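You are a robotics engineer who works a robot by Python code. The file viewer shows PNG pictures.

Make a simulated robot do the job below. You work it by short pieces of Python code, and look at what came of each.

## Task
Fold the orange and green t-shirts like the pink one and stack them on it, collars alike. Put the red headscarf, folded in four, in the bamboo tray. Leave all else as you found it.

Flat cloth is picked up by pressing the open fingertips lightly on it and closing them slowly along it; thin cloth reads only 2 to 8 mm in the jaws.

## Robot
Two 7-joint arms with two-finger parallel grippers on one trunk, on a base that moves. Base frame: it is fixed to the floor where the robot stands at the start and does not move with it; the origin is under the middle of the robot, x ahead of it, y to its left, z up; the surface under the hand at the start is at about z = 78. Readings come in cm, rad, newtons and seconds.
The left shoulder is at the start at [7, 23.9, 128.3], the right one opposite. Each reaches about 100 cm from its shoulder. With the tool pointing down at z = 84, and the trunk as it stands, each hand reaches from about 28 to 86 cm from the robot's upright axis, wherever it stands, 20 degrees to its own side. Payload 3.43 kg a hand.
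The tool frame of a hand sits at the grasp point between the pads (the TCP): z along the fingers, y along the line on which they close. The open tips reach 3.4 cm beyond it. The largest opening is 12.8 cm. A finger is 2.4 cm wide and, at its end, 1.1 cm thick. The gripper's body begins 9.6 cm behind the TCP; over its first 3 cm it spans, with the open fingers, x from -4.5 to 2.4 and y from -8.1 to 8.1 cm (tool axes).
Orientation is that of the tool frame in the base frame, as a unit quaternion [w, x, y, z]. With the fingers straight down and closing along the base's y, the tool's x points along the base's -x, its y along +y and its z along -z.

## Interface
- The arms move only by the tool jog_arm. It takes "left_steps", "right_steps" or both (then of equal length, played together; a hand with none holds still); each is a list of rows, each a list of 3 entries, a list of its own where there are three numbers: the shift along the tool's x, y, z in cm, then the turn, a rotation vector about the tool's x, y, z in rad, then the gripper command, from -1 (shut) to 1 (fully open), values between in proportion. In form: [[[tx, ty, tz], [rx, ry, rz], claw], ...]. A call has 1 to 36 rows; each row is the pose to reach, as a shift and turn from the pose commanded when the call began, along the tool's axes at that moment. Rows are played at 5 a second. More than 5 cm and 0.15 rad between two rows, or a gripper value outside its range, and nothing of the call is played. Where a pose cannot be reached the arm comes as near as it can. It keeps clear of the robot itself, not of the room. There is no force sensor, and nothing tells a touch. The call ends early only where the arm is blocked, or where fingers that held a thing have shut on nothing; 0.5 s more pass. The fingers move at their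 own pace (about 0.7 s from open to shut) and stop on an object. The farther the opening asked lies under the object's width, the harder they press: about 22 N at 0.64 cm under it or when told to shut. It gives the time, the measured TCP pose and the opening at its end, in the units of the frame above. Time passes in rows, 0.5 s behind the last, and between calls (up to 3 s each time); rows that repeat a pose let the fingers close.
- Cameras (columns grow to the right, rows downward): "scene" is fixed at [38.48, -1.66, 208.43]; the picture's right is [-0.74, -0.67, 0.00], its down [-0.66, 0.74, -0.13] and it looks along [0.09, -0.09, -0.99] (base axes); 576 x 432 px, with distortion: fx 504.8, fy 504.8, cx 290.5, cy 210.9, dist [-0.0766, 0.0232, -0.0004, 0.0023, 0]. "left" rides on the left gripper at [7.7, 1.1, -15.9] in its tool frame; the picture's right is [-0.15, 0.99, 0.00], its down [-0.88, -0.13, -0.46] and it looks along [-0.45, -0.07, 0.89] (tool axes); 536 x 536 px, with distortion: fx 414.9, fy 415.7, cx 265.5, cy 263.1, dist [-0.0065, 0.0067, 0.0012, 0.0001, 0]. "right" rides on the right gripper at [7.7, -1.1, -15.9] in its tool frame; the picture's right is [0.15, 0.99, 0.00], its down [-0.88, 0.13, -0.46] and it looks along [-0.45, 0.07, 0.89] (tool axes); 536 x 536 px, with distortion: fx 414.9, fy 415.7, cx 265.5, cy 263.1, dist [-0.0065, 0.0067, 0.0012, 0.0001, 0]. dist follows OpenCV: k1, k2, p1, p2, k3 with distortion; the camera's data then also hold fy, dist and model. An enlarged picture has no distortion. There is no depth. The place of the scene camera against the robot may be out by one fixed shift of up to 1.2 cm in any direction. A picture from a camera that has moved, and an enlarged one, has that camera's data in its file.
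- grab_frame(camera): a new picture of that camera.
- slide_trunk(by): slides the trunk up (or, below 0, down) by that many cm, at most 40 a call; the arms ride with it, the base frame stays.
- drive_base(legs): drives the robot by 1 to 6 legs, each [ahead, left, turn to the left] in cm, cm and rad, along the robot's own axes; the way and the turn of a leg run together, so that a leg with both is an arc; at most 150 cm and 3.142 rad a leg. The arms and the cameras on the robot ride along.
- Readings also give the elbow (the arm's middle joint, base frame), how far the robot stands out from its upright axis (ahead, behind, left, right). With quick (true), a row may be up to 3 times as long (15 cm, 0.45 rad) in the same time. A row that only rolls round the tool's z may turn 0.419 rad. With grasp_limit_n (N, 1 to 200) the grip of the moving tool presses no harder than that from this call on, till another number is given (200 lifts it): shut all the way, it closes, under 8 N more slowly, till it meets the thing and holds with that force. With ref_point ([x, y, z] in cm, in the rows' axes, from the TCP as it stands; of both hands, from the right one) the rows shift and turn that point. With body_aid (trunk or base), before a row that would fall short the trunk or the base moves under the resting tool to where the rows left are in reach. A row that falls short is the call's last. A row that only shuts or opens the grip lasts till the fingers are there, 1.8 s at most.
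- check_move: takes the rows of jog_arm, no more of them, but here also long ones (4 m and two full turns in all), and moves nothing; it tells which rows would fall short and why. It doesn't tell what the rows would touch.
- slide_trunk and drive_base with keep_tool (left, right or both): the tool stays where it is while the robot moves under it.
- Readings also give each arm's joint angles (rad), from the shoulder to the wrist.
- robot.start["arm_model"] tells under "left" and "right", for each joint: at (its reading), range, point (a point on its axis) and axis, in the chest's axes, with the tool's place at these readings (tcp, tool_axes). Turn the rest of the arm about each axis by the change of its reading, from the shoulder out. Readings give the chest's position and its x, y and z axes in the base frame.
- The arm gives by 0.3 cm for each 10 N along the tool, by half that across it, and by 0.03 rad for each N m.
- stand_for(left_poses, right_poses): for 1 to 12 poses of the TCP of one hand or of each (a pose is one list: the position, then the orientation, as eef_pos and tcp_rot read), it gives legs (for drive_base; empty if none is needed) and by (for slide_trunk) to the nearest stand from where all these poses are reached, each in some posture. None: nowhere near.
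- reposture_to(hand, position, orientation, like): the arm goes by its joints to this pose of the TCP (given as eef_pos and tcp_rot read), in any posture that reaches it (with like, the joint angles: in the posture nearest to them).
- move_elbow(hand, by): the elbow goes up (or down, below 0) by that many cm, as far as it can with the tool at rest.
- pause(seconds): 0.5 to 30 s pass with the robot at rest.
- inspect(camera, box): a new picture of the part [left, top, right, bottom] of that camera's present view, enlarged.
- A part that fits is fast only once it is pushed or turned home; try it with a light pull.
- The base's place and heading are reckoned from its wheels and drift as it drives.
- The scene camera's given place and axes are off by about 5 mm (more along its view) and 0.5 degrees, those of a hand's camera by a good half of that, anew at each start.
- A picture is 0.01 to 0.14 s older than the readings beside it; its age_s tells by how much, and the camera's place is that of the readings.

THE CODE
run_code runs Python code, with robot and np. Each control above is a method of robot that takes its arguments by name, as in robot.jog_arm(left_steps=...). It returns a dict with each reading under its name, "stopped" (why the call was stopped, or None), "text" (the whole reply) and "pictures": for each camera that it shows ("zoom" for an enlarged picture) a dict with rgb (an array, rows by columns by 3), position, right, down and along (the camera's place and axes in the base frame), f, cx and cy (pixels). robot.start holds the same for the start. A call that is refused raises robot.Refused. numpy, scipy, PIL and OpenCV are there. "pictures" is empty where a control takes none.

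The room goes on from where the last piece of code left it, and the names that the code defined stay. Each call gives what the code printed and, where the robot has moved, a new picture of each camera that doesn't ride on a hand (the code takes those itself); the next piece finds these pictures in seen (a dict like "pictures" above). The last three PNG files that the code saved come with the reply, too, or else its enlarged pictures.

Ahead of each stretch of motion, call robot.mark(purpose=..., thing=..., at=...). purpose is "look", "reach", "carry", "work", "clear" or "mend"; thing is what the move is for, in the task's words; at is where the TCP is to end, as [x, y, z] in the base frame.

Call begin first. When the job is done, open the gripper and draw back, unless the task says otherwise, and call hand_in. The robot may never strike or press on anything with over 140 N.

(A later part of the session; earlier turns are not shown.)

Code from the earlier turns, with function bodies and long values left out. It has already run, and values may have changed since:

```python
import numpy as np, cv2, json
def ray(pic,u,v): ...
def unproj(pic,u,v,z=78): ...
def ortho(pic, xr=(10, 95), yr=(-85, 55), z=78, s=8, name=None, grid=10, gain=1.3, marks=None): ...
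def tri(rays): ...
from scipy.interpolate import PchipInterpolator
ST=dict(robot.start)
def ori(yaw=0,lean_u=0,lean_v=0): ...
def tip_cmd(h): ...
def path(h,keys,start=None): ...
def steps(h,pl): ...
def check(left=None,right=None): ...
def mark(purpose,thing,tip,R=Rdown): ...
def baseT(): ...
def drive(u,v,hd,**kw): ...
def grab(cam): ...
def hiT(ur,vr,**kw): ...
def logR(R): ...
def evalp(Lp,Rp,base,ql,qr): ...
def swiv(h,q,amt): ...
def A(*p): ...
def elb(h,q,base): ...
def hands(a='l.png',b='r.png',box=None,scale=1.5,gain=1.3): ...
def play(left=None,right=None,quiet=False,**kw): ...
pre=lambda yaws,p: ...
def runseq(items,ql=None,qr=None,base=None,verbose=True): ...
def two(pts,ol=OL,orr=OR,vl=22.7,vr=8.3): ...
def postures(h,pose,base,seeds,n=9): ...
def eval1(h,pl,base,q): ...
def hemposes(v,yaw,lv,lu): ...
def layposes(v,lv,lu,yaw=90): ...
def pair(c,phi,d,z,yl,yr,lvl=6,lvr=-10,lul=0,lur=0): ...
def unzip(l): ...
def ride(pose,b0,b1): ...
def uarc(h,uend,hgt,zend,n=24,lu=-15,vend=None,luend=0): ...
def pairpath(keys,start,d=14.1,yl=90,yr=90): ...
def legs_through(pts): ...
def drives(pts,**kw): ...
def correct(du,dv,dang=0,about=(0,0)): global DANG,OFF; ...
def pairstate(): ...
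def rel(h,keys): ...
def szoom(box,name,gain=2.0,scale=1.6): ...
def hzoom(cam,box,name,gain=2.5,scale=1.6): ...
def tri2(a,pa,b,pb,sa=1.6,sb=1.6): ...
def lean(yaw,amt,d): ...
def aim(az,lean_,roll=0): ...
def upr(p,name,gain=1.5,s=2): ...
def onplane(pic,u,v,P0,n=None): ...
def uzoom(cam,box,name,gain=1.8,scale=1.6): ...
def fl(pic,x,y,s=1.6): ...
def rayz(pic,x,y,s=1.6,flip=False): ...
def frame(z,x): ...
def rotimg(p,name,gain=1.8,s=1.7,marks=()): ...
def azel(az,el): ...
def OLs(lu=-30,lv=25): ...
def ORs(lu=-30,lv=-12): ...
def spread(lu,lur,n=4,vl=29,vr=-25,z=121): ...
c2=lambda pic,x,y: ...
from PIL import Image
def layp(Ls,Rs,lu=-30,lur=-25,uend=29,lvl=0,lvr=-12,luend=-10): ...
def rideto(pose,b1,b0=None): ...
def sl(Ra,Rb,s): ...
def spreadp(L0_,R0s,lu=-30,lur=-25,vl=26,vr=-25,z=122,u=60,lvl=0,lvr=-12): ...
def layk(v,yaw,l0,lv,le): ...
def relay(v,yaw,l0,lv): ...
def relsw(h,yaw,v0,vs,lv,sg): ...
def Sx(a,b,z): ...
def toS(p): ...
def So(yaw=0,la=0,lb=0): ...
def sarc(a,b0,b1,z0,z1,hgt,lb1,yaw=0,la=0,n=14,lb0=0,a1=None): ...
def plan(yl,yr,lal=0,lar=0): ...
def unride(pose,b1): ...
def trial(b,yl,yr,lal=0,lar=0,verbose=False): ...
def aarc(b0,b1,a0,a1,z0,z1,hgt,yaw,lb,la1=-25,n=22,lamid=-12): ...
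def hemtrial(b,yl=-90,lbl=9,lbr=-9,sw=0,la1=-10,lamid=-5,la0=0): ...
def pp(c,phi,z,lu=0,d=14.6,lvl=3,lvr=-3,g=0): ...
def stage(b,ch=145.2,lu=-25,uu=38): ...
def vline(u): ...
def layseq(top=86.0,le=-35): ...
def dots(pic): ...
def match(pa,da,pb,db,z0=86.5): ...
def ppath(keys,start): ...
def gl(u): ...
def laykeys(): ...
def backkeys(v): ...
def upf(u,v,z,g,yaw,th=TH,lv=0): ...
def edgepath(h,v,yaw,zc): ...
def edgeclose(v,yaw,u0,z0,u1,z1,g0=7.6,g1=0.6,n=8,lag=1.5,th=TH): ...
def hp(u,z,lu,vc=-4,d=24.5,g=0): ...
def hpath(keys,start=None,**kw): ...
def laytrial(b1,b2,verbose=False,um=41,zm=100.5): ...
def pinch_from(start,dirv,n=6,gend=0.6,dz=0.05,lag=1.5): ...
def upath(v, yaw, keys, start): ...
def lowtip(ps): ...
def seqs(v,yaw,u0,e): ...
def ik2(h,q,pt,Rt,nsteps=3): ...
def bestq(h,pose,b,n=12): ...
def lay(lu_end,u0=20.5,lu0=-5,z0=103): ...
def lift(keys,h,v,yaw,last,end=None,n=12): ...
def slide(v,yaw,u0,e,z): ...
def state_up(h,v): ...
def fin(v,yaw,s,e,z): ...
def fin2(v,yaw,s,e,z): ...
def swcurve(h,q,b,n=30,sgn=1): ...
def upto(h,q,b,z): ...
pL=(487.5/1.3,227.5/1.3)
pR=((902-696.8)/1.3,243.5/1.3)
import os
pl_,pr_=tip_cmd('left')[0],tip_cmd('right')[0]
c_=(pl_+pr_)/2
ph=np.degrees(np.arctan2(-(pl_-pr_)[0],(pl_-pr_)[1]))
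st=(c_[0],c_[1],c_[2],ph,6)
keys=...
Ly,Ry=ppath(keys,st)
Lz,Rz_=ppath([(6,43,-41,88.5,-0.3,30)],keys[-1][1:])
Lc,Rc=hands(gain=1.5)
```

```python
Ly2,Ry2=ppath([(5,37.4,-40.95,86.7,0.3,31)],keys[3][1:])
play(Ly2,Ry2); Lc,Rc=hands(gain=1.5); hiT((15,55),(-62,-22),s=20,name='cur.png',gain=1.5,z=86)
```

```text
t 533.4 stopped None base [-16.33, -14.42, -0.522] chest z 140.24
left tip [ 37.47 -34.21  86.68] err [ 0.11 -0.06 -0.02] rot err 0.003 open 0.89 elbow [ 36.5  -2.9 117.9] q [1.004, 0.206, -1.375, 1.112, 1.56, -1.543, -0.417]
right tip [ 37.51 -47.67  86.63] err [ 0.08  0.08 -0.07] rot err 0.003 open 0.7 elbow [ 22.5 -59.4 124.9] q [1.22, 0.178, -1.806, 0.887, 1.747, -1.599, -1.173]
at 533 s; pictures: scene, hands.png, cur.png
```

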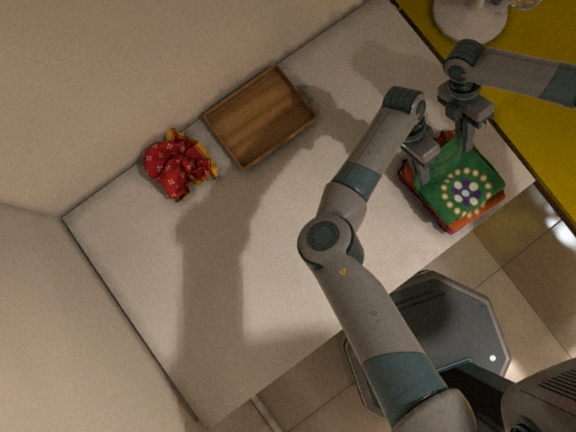

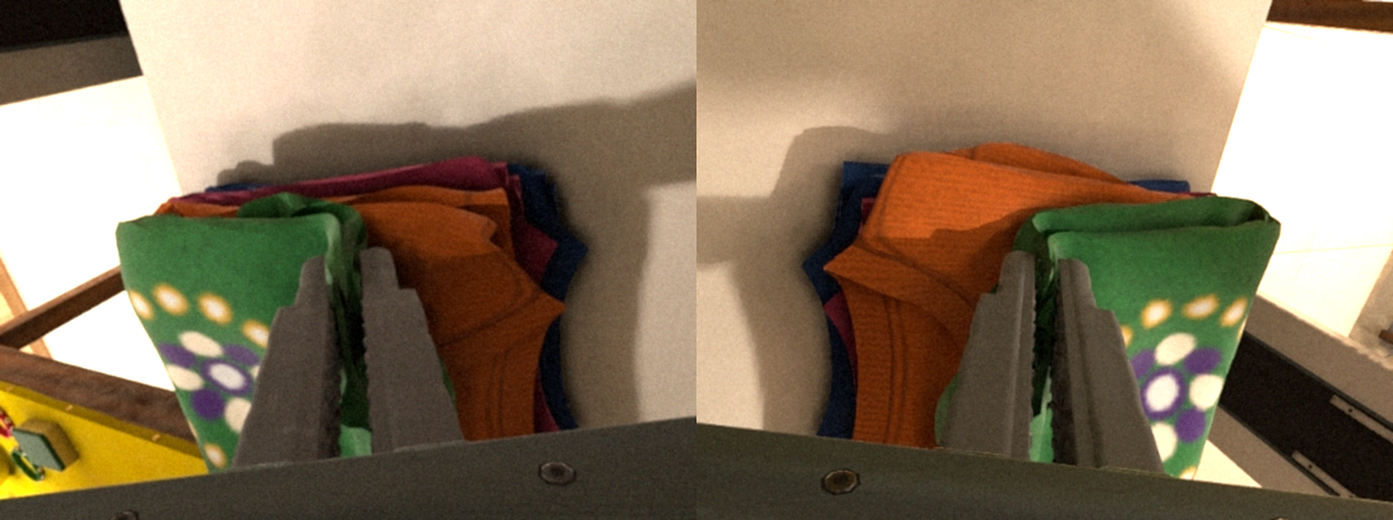

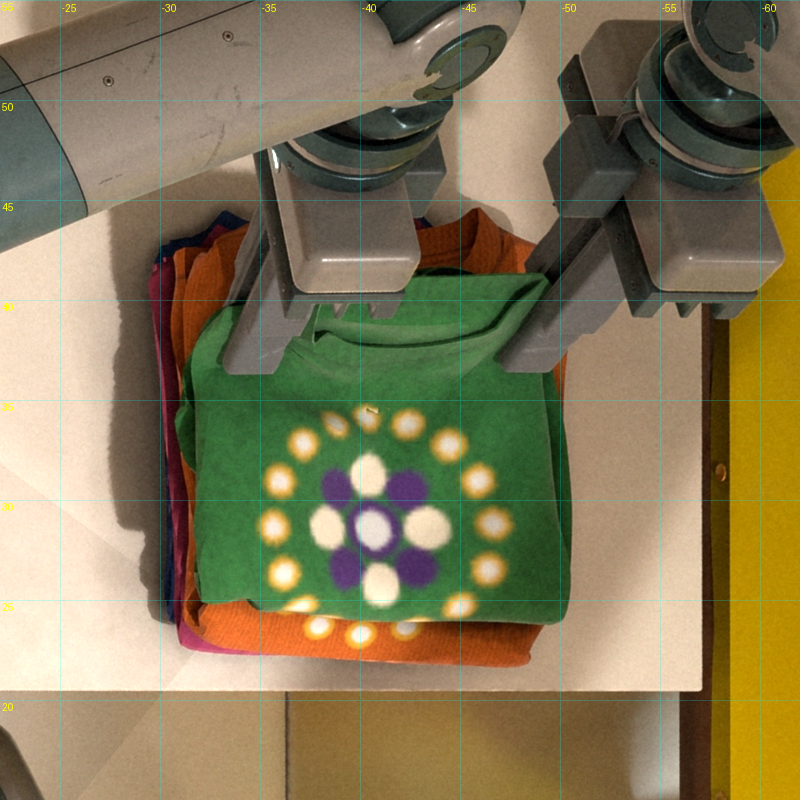

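```python
Sc=grab('scene')
def tri_so(cam,px,uvz):
    P,res=tri([(cam['position'],ray(cam,*px)),(Sc['position'],(A(*uvz)-Sc['position'])/np.linalg.norm(A(*uvz)-Sc['position']))]); return P.round(2),res
print('centre',tri_so(Lc,(229/1.3,377/1.3),(28.6,-40.6,86)),tri_so(Rc,((1164-696.8)/1.3,393/1.3),(28.6,-40.6,86)))
print('corners',tri_so(Lc,(120/1.3,226/1.3),(24.95,-32.0,86)),tri_so(Rc,((1279-696.8)/1.3,224/1.3),(23.9,-50.0,86)))
hzoom('left',(60,110,340,390),'z2.png',gain=2.0); hzoom('right',(200,110,480,390),'z3.png',gain=2.0); szoom((400,120,520,240),'z1.png',gain=2.2)
```

```text
centre (array([ 28.56, -40.5 ,  86.01]), [0.1, 0.1]) (array([ 28.43, -40.66,  86.36]), [0.27, 0.27])
corners (array([ 25.02, -31.83,  86.6 ]), [0.02, 0.02]) (array([ 23.85, -50.04,  86.25]), [0.16, 0.16])
at 533 s; pictures: z2.png, z3.png, z1.png
```

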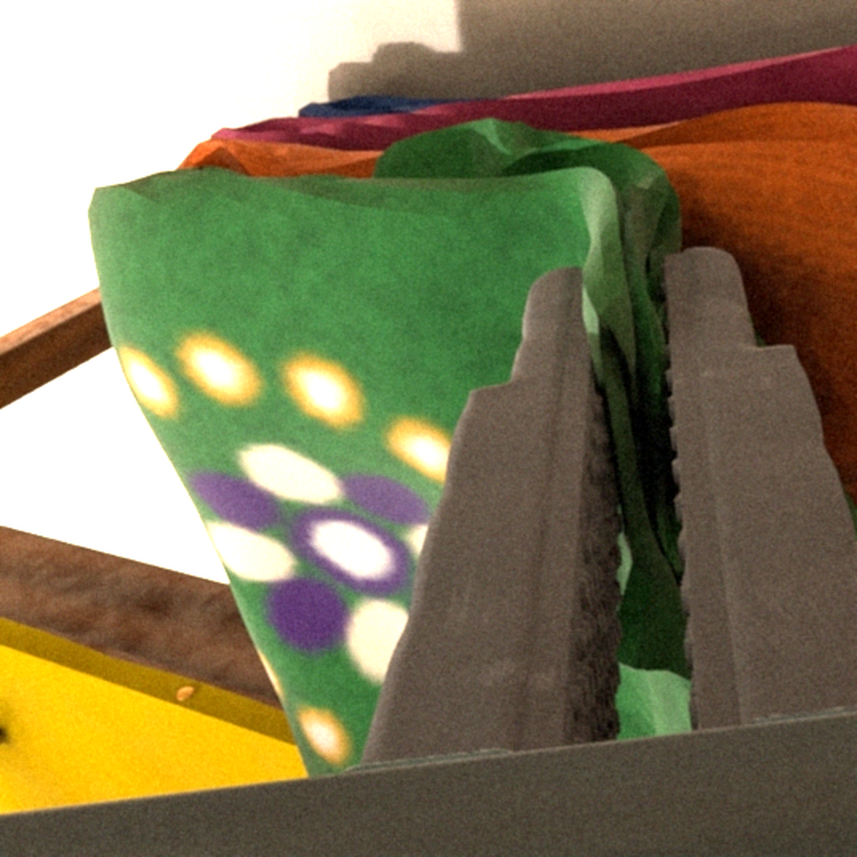

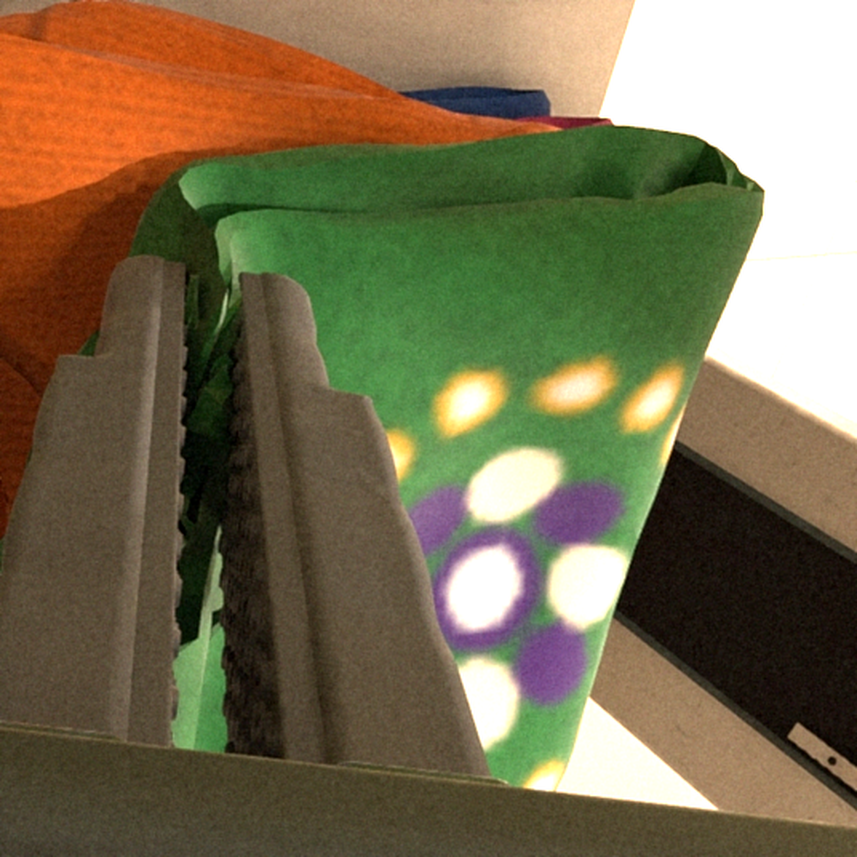

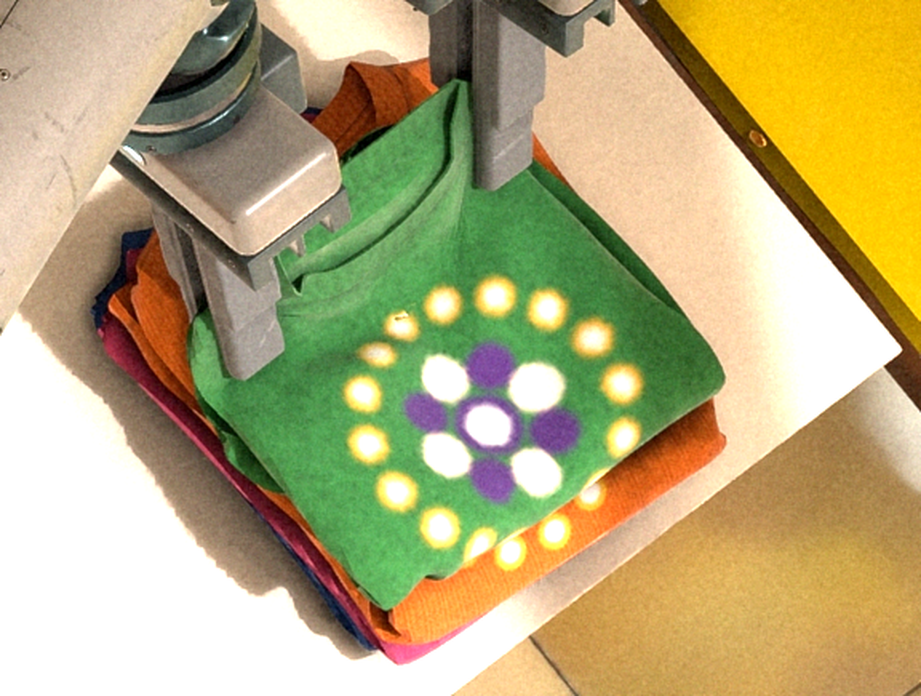

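```python
s0=(37.4,-40.95,86.7,0.3,31)
keys=[(4,32.5,-41.0,93.8,0,25),(4,25.5,-41.0,100.0,-0.3,16),(4,21.8,-41.0,100.0,-0.3,12),(4,23.6,-41.0,96.6,-0.3,18),(4,28.0,-41.0,91.6,-0.3,26),(5,33.2,-41.05,86.6,-0.3,31)]
Ly,Ry=ppath(keys,s0); check(Ly,Ry); print(runseq([('move',Ly,Ry)])[0])
mark('mend','green t-shirt',A(36.8,-34.3,86.3),ori(-90,31,0))
play(Ly,Ry); Lc,Rc=hands(gain=1.5); hiT((15,55),(-62,-22),s=20,name='cur.png',gain=1.5,z=86)
```

```text
every row is in reach {'left': (2.93, 0.044), 'right': (2.95, 0.045)}
move {'ev': 0.9, 'err': 0.003, 'gap': 5.2, 'q4': 0.99} L [ 35.7  -2.  117.1] [ 0.98  0.23 -1.41  1.23  1.56 -1.51 -0.34] R [ 20.2 -63.1 125.1] [ 1.22  0.27 -1.83  1.08  1.75 -1.55 -1.06]
{'ev': 0.9, 'err': 0.003, 'gap': 5.2, 'q4': 0.99}
t 539.7 stopped None base [-16.33, -14.42, -0.522] chest z 140.32
left tip [ 33.26 -34.27  86.63] err [ 0.03 -0.02  0.03] rot err 0.004 open 0.89 elbow [ 36.2  -1.6 117.1] q [0.979, 0.237, -1.41, 1.264, 1.553, -1.508, -0.307]
right tip [ 33.31 -47.88  86.58] err [ 0.15 -0.03 -0.02] rot err 0.004 open 0.7 elbow [ 20.3 -63.8 125.3] q [1.222, 0.293, -1.822, 1.133, 1.738, -1.543, -1.037]
at 540 s; pictures: scene, hands.png, cur.png
```

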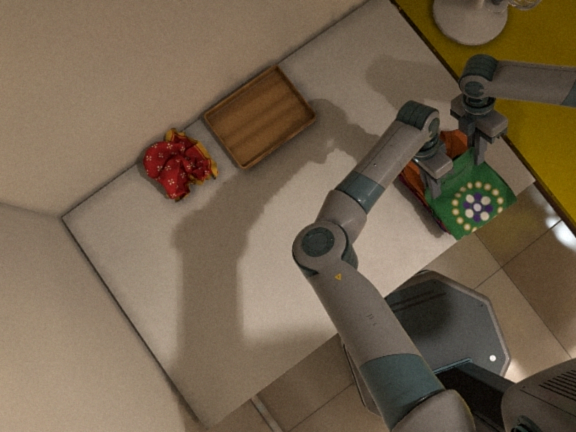

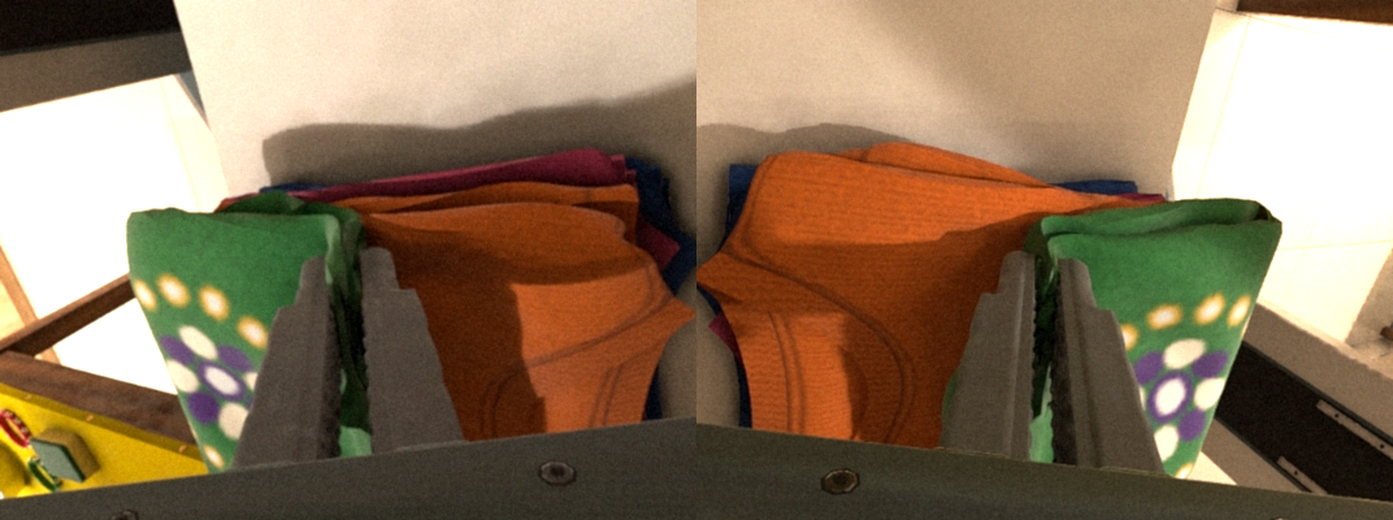

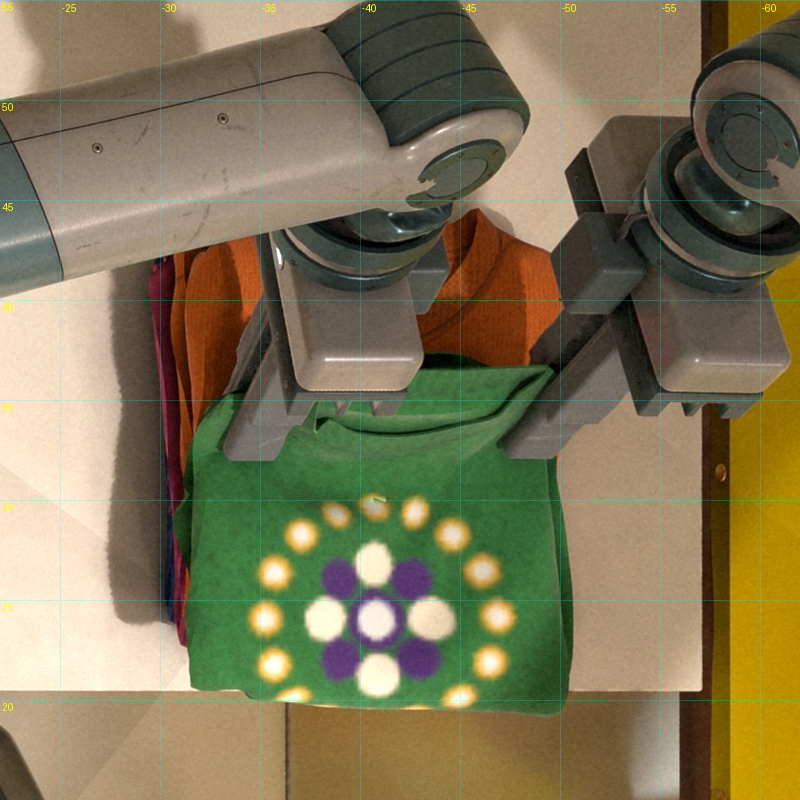

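```python
Ly,Ry=ppath([(7,36.8,-41.1,86.2,0.0,31)],keys[-1][1:])
play(Ly,Ry); Lc,Rc=hands(gain=1.5); hiT((15,55),(-62,-22),s=20,name='cur.png',gain=1.5,z=86)
```

```text
t 541.8 stopped None base [-16.33, -14.42, -0.522] chest z 140.35
left tip [ 36.86 -34.33  86.23] err [ 0.06 -0.03  0.03] rot err 0.002 open 0.89 elbow [ 36.4  -3.1 117.8] q [1.0, 0.204, -1.391, 1.114, 1.566, -1.529, -0.414]
right tip [ 36.94 -47.95  86.17] err [ 0.14 -0.05 -0.03] rot err 0.005 open 0.73 elbow [ 22.1 -60.1 125. ] q [1.22, 0.195, -1.827, 0.913, 1.761, -1.571, -1.159]
at 543 s; pictures: scene, hands.png, cur.png
```

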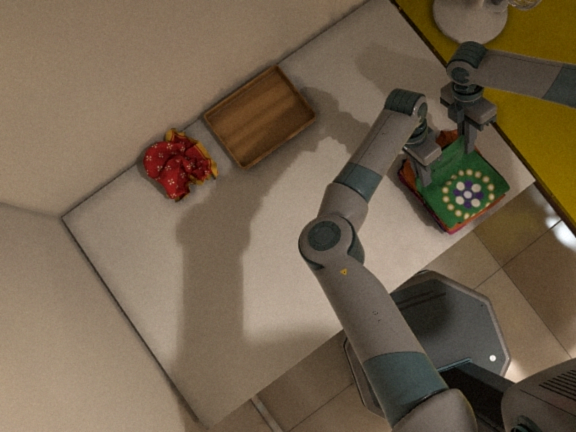

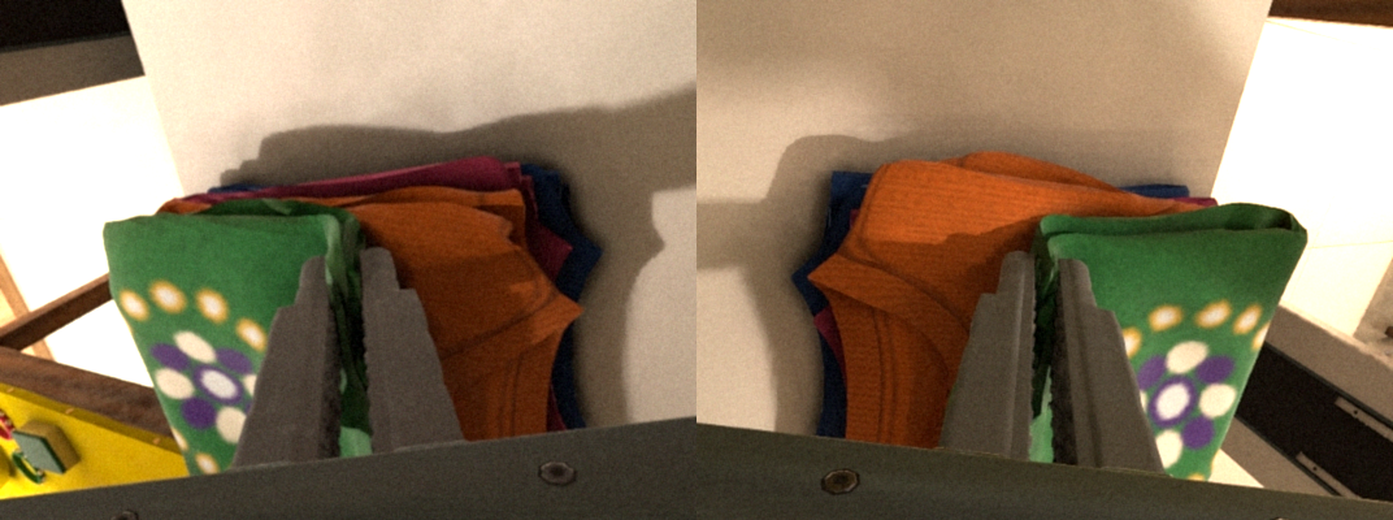

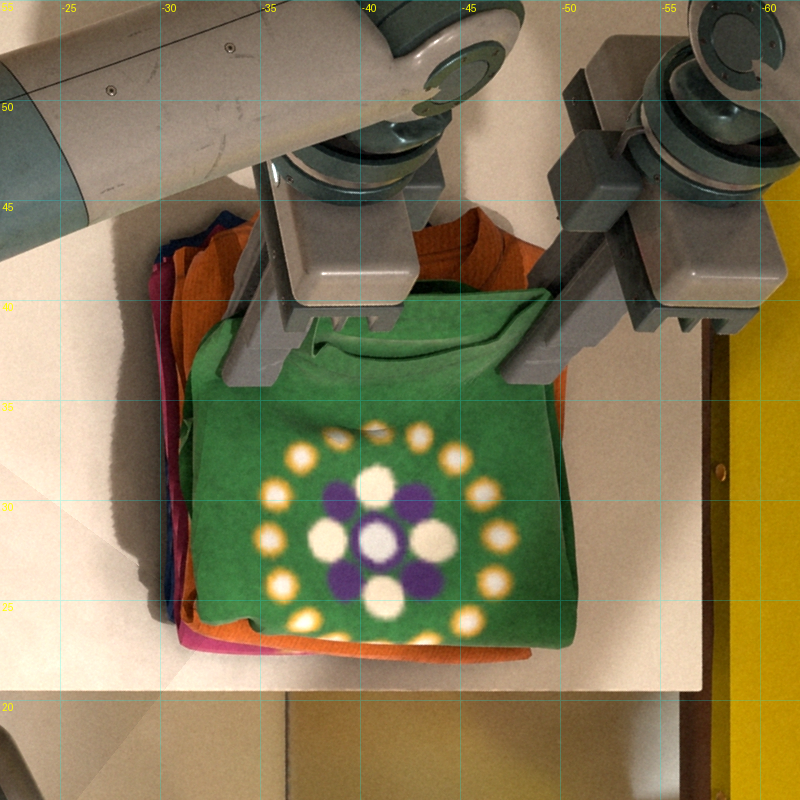

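```python
s0=(36.8,-41.1,86.2,0.0,31)
Ly,Ry=ppath([(4,38.0,-41.1,87.1,0,31),(7,44.2,-41.1,88.3,0,23),(5,46,-41.1,95,0,10)],s0)
gs=[1.4,2.2,3.0,3.6]+[3.6]*12
Ly=[(p,R,g) for (p,R,_),g in zip(Ly,gs)]; Ry=[(p,R,g) for (p,R,_),g in zip(Ry,gs)]
check(Ly,Ry); print(runseq([('move',Ly,Ry)])[0])
mark('clear','green t-shirt',Ly[-1][0],Ly[-1][1])
play(Ly,Ry); Lc,Rc=hands(gain=1.5); hiT((15,55),(-62,-22),s=20,name='cur.png',gain=1.5,z=86)
```

```text
every row is in reach {'left': (1.85, 0.055), 'right': (1.85, 0.055)}
move {'ev': -1.0, 'err': 0.003, 'gap': 5.2, 'q4': 0.6} L [ 39.7  -1.  124.8] [ 1.18  0.28 -1.43  1.32  1.38 -1.5  -0.25] R [ 22.1 -63.9 132.2] [ 1.39  0.28 -1.79  1.13  1.67 -1.37 -1.03]
{'ev': -1.0, 'err': 0.003, 'gap': 5.2, 'q4': 0.6}
t 546.8 stopped None base [-16.33, -14.42, -0.522] chest z 140.28
left tip [ 46.08 -34.29  94.94] err [ 0.08  0.01 -0.06] rot err 0.003 open 3.59 elbow [ 40.3  -0.6 124.9] q [1.183, 0.288, -1.431, 1.356, 1.382, -1.501, -0.225]
right tip [ 46.11 -47.95  94.94] err [ 0.11 -0.05 -0.06] rot err 0.006 open 3.62 elbow [ 22.  -64.8 132.4] q [1.398, 0.304, -1.791, 1.194, 1.651, -1.368, -1.0]
at 547 s; pictures: scene, hands.png, cur.png
```

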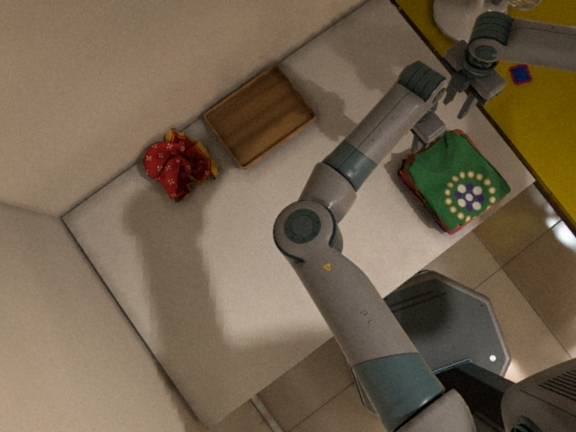

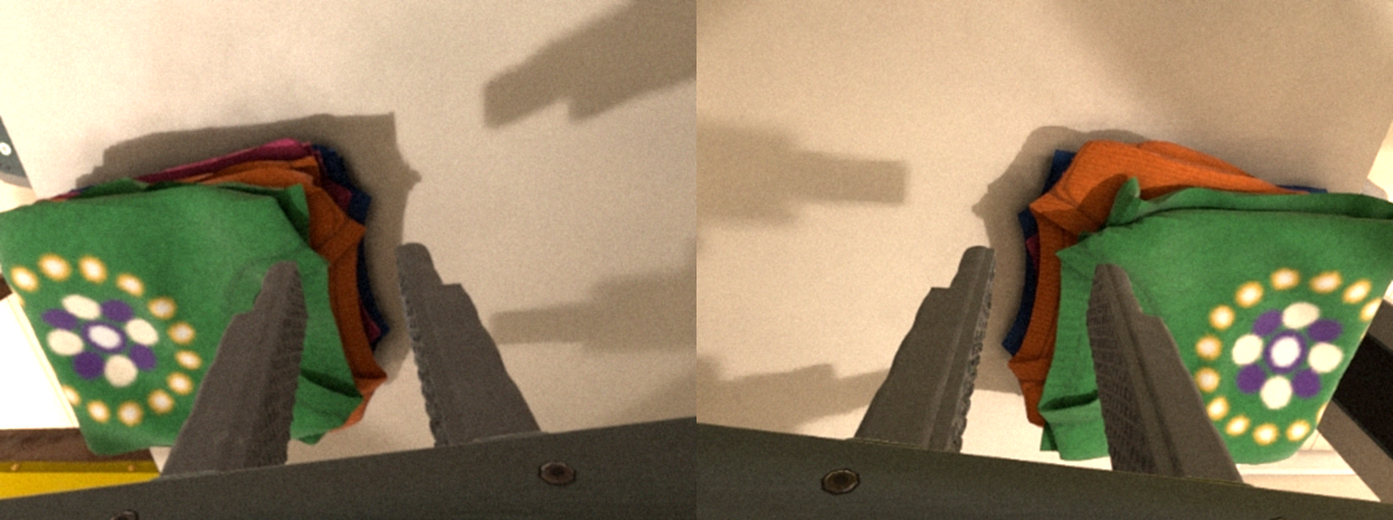

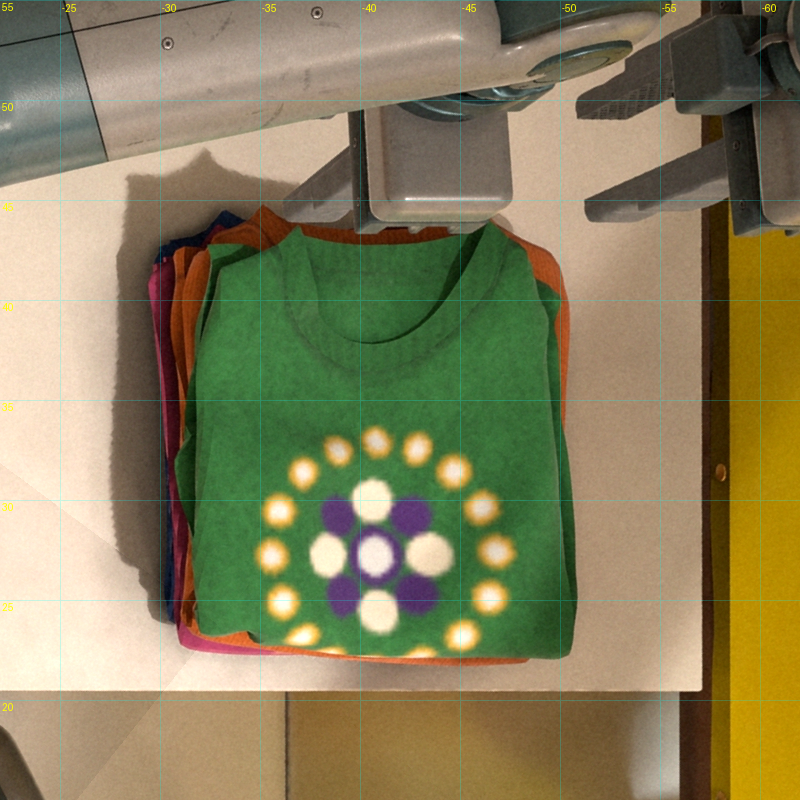

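```python
Sc=grab('scene')
rp=lambda x,y:((x-696.8)/1.3,y/1.3); lp=lambda x,y:(x/1.3,y/1.3)
print('centre',tri_so(Lc,lp(104,336),(27.2,-40.7,86)),tri_so(Rc,rp(1286,352),(27.2,-40.7,86)))
print('top dot',tri_so(Lc,lp(180,334),(32.9,-40.8,86)),tri_so(Rc,rp(1212,349),(32.9,-40.8,86)))
print('neck',tri_so(Lc,lp(327,262),(43.7,-36.9,86)),tri_so(Rc,rp(1058,253),(43.9,-46.5,86)))
print('shoulder',tri_so(Lc,lp(302,184),(42.8,-32.5,86)),tri_so(Rc,rp(1136,178),(40.3,-49.9,86)))
print('L dot',tri_so(Lc,lp(93,268),(27.2,-35.5,86)),'R dot',tri_so(Rc,rp(1287,279),(29.6,-46.1,86)))
hzoom('left',(0,80,320,400),'z2.png',gain=1.8); hzoom('right',(216,80,536,400),'z3.png',gain=1.8)
hiT((64,92),(-2,26),s=34,name='sc.png',gain=1.8,z=80)
```

```text
centre (array([ 27.16, -40.59,  85.87]), [0.15, 0.15]) (array([ 27.05, -40.81,  86.1 ]), [0.21, 0.21])
top dot (array([ 32.87, -40.59,  86.16]), [0.14, 0.14]) (array([ 32.68, -40.85,  86.33]), [0.28, 0.28])
neck (array([ 43.6 , -36.13,  87.5 ]), [0.23, 0.23]) (array([ 43.71, -46.43,  86.34]), [0.18, 0.18])
shoulder (array([ 42.8 , -32.05,  86.85]), [0.18, 0.18]) (array([ 40.01, -50.51,  85.13]), [0.36, 0.36])
L dot (array([ 27.03, -36.23,  84.1 ]), [0.08, 0.08]) R dot (array([ 29.47, -46.07,  86.46]), [0.22, 0.22])
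at 547 s; pictures: z2.png, z3.png, sc.png
```

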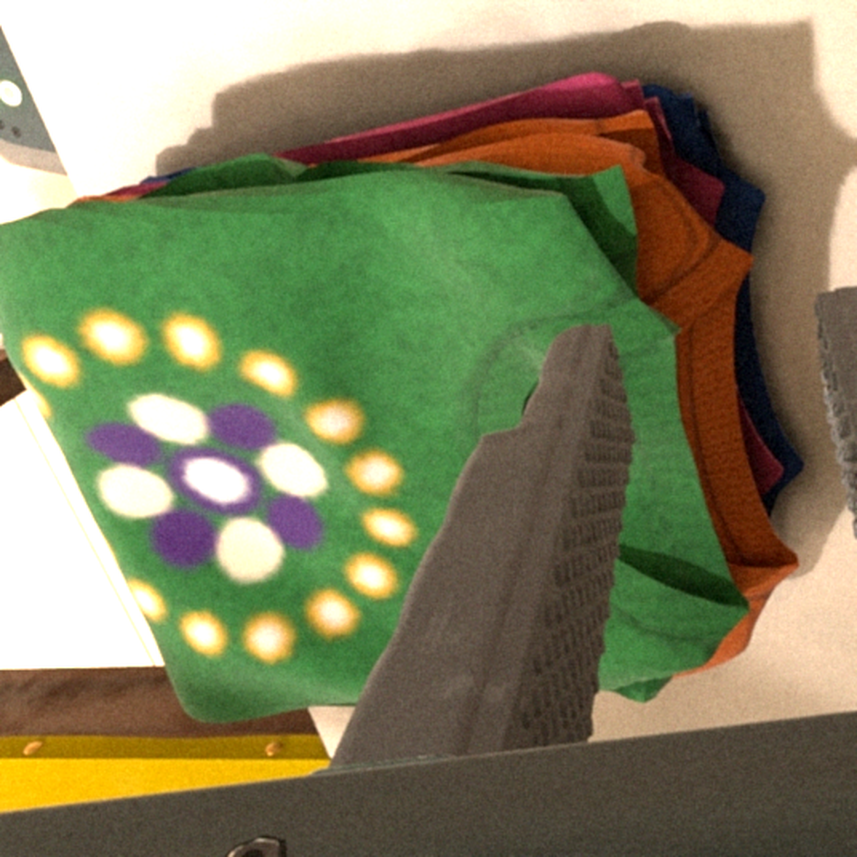

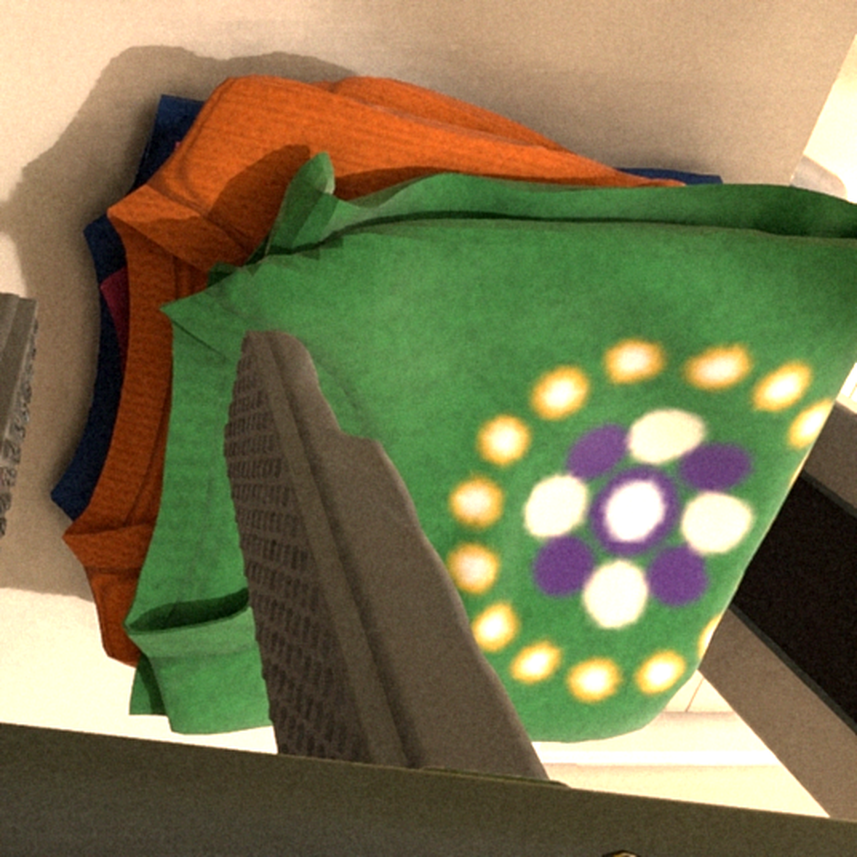

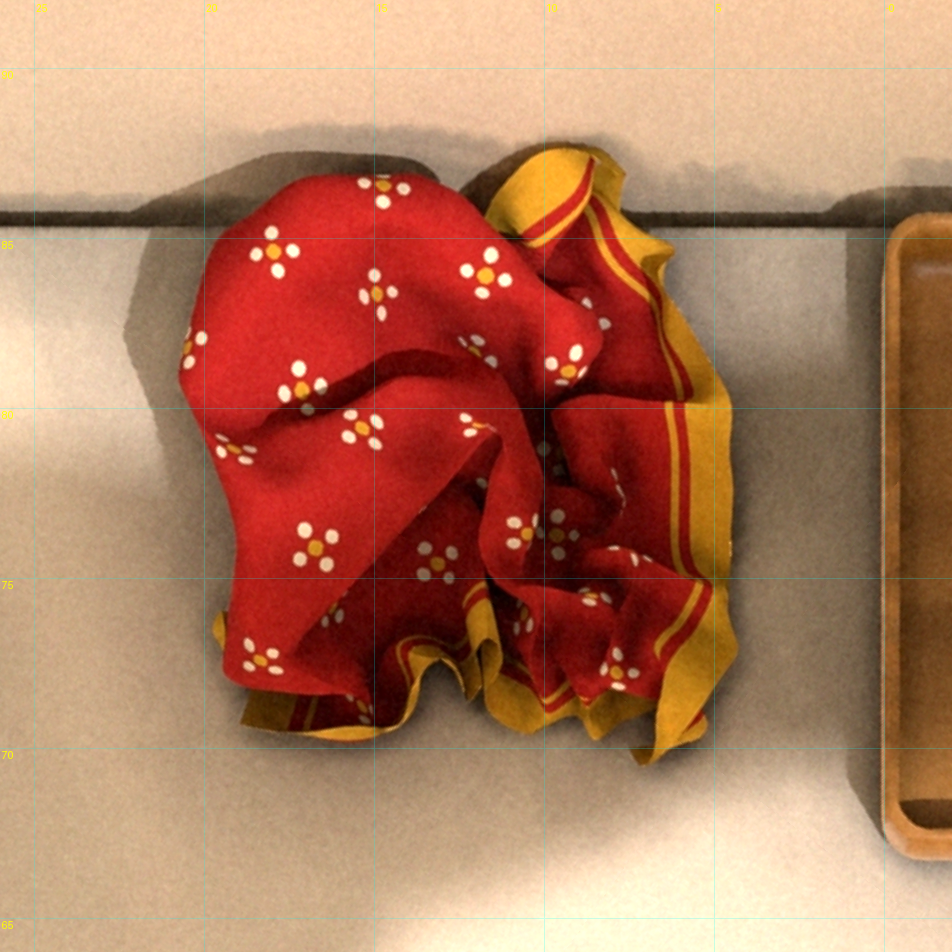

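```python
b0=baseT()+(140.3,)
preL=(A(65,19,92),ori(-90,-15,5),3.5); preR=(A(65,6,92),ori(90,-15,-8),3.5)
gL=(A(71.3,18,78.1),ori(-90,-15,5),3); gR=(A(70.5,6.5,79),ori(90,-15,-8),3)
for B in [(4,-8,25),(4,-14,25),(4,-14,15),(4,-8,15),(4,-18,30),(4,-12,32),(0,-10,22),(4,-4,15)]:
  for cz in (140.3,134):
    B1=B+(cz,)
    uL,uR=unride(preL,B1),unride(preR,B1)
    uL=(uL[0]+A(0,0,140.3-cz),)+uL[1:]; uR=(uR[0]+A(0,0,140.3-cz),)+uR[1:]
    La,Ra=path('left',[(12,)+uL]),path('right',[(12,)+uR])
    m,ql,qr=evalp(La,Ra,b0,ST['left_joint angles'],ST['right_joint angles'])
    Lb,Rb=path('left',[(8,)+gL],start=preL),path('right',[(8,)+gR],start=preR)
    m2,ql2,qr2=evalp(Lb,Rb,B1,ql,qr)
    print(B1,uL[0].round(0),uR[0].round(0),m,m2,elb('left',ql,B1),elb('right',qr,B1))
```

```text
(4, -8, 25, 140.3) [ 50. -40.  92.] [ 41. -50.  92.] {'ev': -0.9, 'err': 0.001, 'gap': 5.0, 'q4': 1.21} {'ev': 39.9, 'err': 0.003, 'gap': 5.2, 'q4': 0.7} [ 31.1  40.9 124.1] [ 61.7 -28.9 130.4]
(4, -8, 25, 134) [ 50. -40.  98.] [ 41. -50.  98.] {'ev': -0.2, 'err': 0.002, 'gap': 5.0, 'q4': 1.22} {'ev': 41.3, 'err': 0.003, 'gap': 5.2, 'q4': 0.94} [ 31.6  42.2 120.9] [ 62.4 -29.6 128.2]
(4, -14, 25, 140.3) [ 54. -36.  92.] [ 45. -45.  92.] {'ev': 2.5, 'err': 0.002, 'gap': 5.0, 'q4': 1.19} {'ev': 36.5, 'err': 0.003, 'gap': 5.3, 'q4': 0.64} [ 29.1  37.6 124.5] [ 61.5 -28.9 130.4]
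(4, -14, 25, 134) [ 54. -36.  98.] [ 45. -45.  98.] {'ev': 3.3, 'err': 0.001, 'gap': 5.0, 'q4': 1.2} {'ev': 38.1, 'err': 0.003, 'gap': 5.2, 'q4': 0.89} [ 29.3  38.9 121.2] [ 62.4 -29.6 128.2]
(4, -14, 15, 140.3) [ 56. -24.  92.] [ 49. -35.  92.] {'ev': 12.8, 'err': 0.002, 'gap': 5.2, 'q4': 1.18} {'ev': 39.7, 'err': 0.003, 'gap': 5.3, 'q4': 0.96} [ 31.1  40.6 125.1] [ 57.6 -29.3 129.9]
(4, -14, 15, 134) [ 56. -24.  98.] [ 49. -35.  98.] {'ev': 13.7, 'err': 0.001, 'gap': 5.2, 'q4': 1.19} {'ev': 41.0, 'err': 0.002, 'gap': 5.2, 'q4': 1.15} [ 31.3  41.7 121.7] [ 58.6 -30.  127.8]
(4, -8, 15, 140.3) [ 52. -29.  92.] [ 45. -40.  92.] {'ev': 9.2, 'err': 0.001, 'gap': 5.2, 'q4': 1.19} {'ev': 42.9, 'err': 0.003, 'gap': 5.3, 'q4': 1.0} [ 33.6  43.8 124.5] [ 58.1 -29.3 130. ]
(4, -8, 15, 134) [ 52. -29.  98.] [ 45. -40.  98.] {'ev': 9.9, 'err': 0.001, 'gap': 5.2, 'q4': 1.2} {'ev': 44.2, 'err': 0.002, 'gap': 5.3, 'q4': 1.18} [ 34.   44.9 121.3] [ 58.9 -30.  127.8]
(4, -18, 30, 140.3) [ 55. -39.  92.] [ 45. -47.  92.] {'ev': -1.0, 'err': 0.002, 'gap': 4.8, 'q4': 1.19} {'ev': 32.0, 'err': 0.019, 'gap': 5.1, 'q4': 0.29} [ 27.   33.1 124.6] [ 62.8 -28.6 130.7]
(4, -18, 30, 134) [ 55. -39.  98.] [ 45. -47.  98.] {'ev': -0.1, 'err': 0.002, 'gap': 4.8, 'q4': 1.2} {'ev': 33.6, 'err': 0.003, 'gap': 5.2, 'q4': 0.66} [ 27.1  34.6 121.4] [ 63.7 -29.3 128.4]
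(4, -12, 32, 140.3) [ 50. -45.  92.] [ 40. -53.  92.] {'ev': -1.6, 'err': 0.002, 'gap': 4.7, 'q4': 1.21} {'ev': 35.0, 'err': 0.042, 'gap': 5.3, 'q4': 0.5} [ 28.3  36.2 124.2] [ 64.  -28.4 130.8]
(4, -12, 32, 134) [ 50. -45.  98.] [ 40. -53.  98.] {'ev': -1.6, 'err': 0.002, 'gap': 4.7, 'q4': 1.22} {'ev': 36.7, 'err': 0.003, 'gap': 5.2, 'q4': 0.67} [ 28.6  37.6 121.1] [ 64.7 -29.1 128.5]
(0, -10, 22, 140.3) [ 55. -38.  92.] [ 47. -48.  92.] {'ev': -0.2, 'err': 0.002, 'gap': 5.1, 'q4': 1.18} {'ev': 37.0, 'err': 0.003, 'gap': 5.3, 'q4': 0.29} [ 29.4  38.1 124.6] [ 56.8 -29.  130.7]
(0, -10, 22, 134) [ 55. -38.  98.] [ 47. -48.  98.] {'ev': 0.7, 'err': 0.001, 'gap': 5.1, 'q4': 1.19} {'ev': 38.6, 'err': 0.003, 'gap': 5.2, 'q4': 0.72} [ 29.7  39.5 121.4] [ 57.5 -29.8 128.4]
(4, -4, 15, 140.3) [ 50. -32.  92.] [ 43. -43.  92.] {'ev': 6.4, 'err': 0.001, 'gap': 5.2, 'q4': 1.2} {'ev': 44.7, 'err': 0.003, 'gap': 5.2, 'q4': 1.0} [ 35.3  45.6 124.2] [ 57.9 -29.3 130. ]
(4, -4, 15, 134) [ 50. -32.  98.] [ 43. -43.  98.] {'ev': 7.0, 'err': 0.001, 'gap': 5.2, 'q4': 1.21} {'ev': 46.0, 'err': 0.002, 'gap': 5.3, 'q4': 1.19} [ 35.8  46.7 121. ] [ 58.7 -30.  127.9]
at 547 s; pictures: none, as the robot has not moved
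```

```python
preL=(A(64,18.5,91),ori(-90,-22,3),3.5); preR=(A(64,6,91),ori(90,-22,-8),3.5)
gL=(A(71.3,18,78.1),ori(-90,-22,3),3); gR=(A(70.5,6.5,79),ori(90,-22,-8),3)
def pr(c,phi,d,z,lu,lvl=0,lvr=0): return pair(c,phi,d,z,-90,90,lvl,lvr,lu,lu)
def prpath(keys,start):
    ts=np.cumsum([0]+[k[0] for k in keys]); X=np.array([start]+[k[1:] for k in keys],float)
    Y=PchipInterpolator(ts,X)(np.arange(1,ts[-1]+1)); Z=[pr(y[:2],y[3],y[4],y[2],y[5]) for y in Y]
    return [z[0] for z in Z],[z[1] for z in Z]   # key: n,u,v,z,phi,d,lean
for B in [(4,-17,28),(4,-19,25),(3,-20,22),(4,-22,20)]:
  for sw in (0,-0.3):
    B1=B+(140.3,)
    uL,uR=unride(preL,B1),unride(preR,B1)
    La,Ra=path('left',[(12,)+uL]),path('right',[(12,)+uR])
    m,ql,qr=evalp(La,Ra,b0,ST['left_joint angles'],ST['right_joint angles'])
    if sw: ql=swiv('left',ql,sw)
    Lb,Rb=path('left',[(8,)+gL],start=preL),path('right',[(8,)+gR],start=preR)
    m2,ql2,qr2=evalp(Lb,Rb,B1,ql,qr)
    Lc_,Rc_=prpath([(8,68,9,92,5,18,-22),(10,60,0,113,25,30,-22)],(70.9,12.2,78.5,-4,11.5,-22))
    m3,ql3,qr3=evalp(Lc_,Rc_,B1,ql2,qr2)
    print(B1,sw,m['err'],m2,elb('left',ql,B1),m3,elb('left',ql3,B1),ql3.round(2),qr3.round(2))
```

```text
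(4, -17, 28, 140.3) 0 0.002 {'ev': 35.3, 'err': 0.003, 'gap': 4.6, 'q4': 0.72} [ 25.3  36.3 123.6] {'ev': 38.3, 'err': 0.003, 'gap': 2.2, 'q4': 0.83} [ 27.5  38.3 133.9] [ 1.4   0.4  -1.43  2.04  1.08 -1.7  -0.05] [ 1.78  0.93 -1.92  2.24  1.17 -1.28 -0.14]
(4, -17, 28, 140.3) -0.3 0.002 {'ev': 34.0, 'err': 0.003, 'gap': 4.6, 'q4': 0.72} [ 23.9  35.  119.6] {'ev': 36.5, 'err': 0.003, 'gap': 2.2, 'q4': 0.83} [ 27.2  36.4 127.4] [ 1.22  0.36 -1.22  2.04  0.97 -1.88 -0.16] [ 1.78  0.93 -1.92  2.24  1.17 -1.28 -0.14]
(4, -19, 25, 140.3) 0 0.002 {'ev': 35.0, 'err': 0.003, 'gap': 4.7, 'q4': 0.79} [ 25.2  36.  124. ] {'ev': 38.0, 'err': 0.003, 'gap': 2.2, 'q4': 0.9} [ 27.1  38.  134. ] [ 1.39  0.5  -1.42  2.08  1.08 -1.69 -0.06] [ 1.77  0.81 -1.91  2.17  1.19 -1.27 -0.13]
(4, -19, 25, 140.3) -0.3 0.002 {'ev': 33.8, 'err': 0.003, 'gap': 4.7, 'q4': 0.79} [ 23.8  34.8 120. ] {'ev': 36.4, 'err': 0.003, 'gap': 2.2, 'q4': 0.9} [ 26.9  36.3 127.7] [ 1.21  0.46 -1.2   2.08  0.99 -1.86 -0.16] [ 1.77  0.81 -1.91  2.17  1.19 -1.27 -0.13]
(3, -20, 22, 140.3) 0 0.002 {'ev': 34.7, 'err': 0.003, 'gap': 4.7, 'q4': 0.8} [ 25.1  35.7 124.3] {'ev': 37.8, 'err': 0.003, 'gap': 2.2, 'q4': 0.9} [ 26.7  37.8 134.2] [ 1.39  0.58 -1.42  2.09  1.08 -1.68 -0.07] [ 1.76  0.71 -1.89  2.08  1.21 -1.24 -0.17]
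(3, -20, 22, 140.3) -0.3 0.002 {'ev': 33.6, 'err': 0.003, 'gap': 4.7, 'q4': 0.8} [ 23.7  34.5 120.4] {'ev': 36.3, 'err': 0.003, 'gap': 2.2, 'q4': 0.9} [ 26.6  36.3 128.2] [ 1.21  0.54 -1.19  2.09  1.   -1.84 -0.17] [ 1.76  0.71 -1.89  2.08  1.21 -1.24 -0.17]
(4, -22, 20, 140.3) 0 0.003 {'ev': 34.5, 'err': 0.003, 'gap': 4.7, 'q4': 0.89} [ 25.1  35.4 124.7] {'ev': 37.6, 'err': 0.003, 'gap': 2.2, 'q4': 0.78} [ 26.3  37.6 134.3] [ 1.38  0.68 -1.4   2.14  1.09 -1.67 -0.08] [ 1.75  0.62 -1.88  2.05  1.22 -1.25 -0.14]
(4, -22, 20, 140.3) -0.3 0.003 {'ev': 33.4, 'err': 0.003, 'gap': 4.7, 'q4': 0.89} [ 23.7  34.3 120.9] {'ev': 36.2, 'err': 0.003, 'gap': 2.2, 'q4': 0.78} [ 26.3  36.2 128.6] [ 1.2   0.64 -1.18  2.14  1.02 -1.82 -0.17] [ 1.75  0.62 -1.88  2.05  1.22 -1.25 -0.14]
at 547 s; pictures: none, as the robot has not moved
```

```python
mark('reach','red headscarf',gL[0],gL[1])
drive(3,-21,23)
preL=(A(65,18.5,88),ori(-90,-22,3),3.5); preR=(A(65,5.5,88),ori(90,-22,-8),3.5)
La,Ra=path('left',[(11,)+preL]),path('right',[(11,)+preR])
print(steps('left',La),steps('right',Ra)); m=runseq([('move',La,Ra)])[0]
if m['ev']<37 and m['err']<0.05 and m['gap']>2.5:
    play(La,Ra); Lc,Rc=hands(gain=1.5); hiT((58,92),(-6,28),s=26,name='sc.png',gain=1.8,z=79)
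```

```text
t 549.2 stopped None base [-1.13, -19.59, 0.19] chest z 140.28
left tip [58.26  6.25 95.02] err [0. 0. 0.] rot err 0.0 open 3.59 elbow [ 31.8  28.1 124.9] q [1.183, 0.288, -1.431, 1.358, 1.384, -1.501, -0.223]
right tip [67.26 -4.02 95.02] err [0. 0. 0.] rot err 0.0 open 3.62 elbow [ 60.2 -32.4 132.4] q [1.398, 0.304, -1.791, 1.194, 1.651, -1.37, -1.0]
baseT [  2.3 -20.4  23.2]
(1.41, 0.081) (1.18, 0.084)
move {'ev': 33.2, 'err': 0.003, 'gap': 4.8, 'q4': 1.18} L [ 25.4  33.2 122.8] [ 1.11  0.46 -1.54  1.34  1.03 -0.96 -0.98] R [ 57.  -28.7 127.1] [ 1.28  0.2  -1.91  1.43  0.87 -1.12  0.36]
t 552.1 stopped None base [-1.13, -19.59, 0.19] chest z 140.26
left tip [65.01 18.6  87.9 ] err [ 0.01  0.1  -0.1 ] rot err 0.004 open 3.59 elbow [ 25.1  33.9 122.6] q [1.1, 0.487, -1.531, 1.398, 0.998, -0.97, -0.951]
right tip [65.02  5.6  87.99] err [ 0.02  0.1  -0.01] rot err 0.003 open 3.62 elbow [ 57.9 -29.  126.7] q [1.269, 0.206, -1.885, 1.478, 0.84, -1.164, 0.393]
at 552 s; pictures: scene, hands.png, sc.png
```

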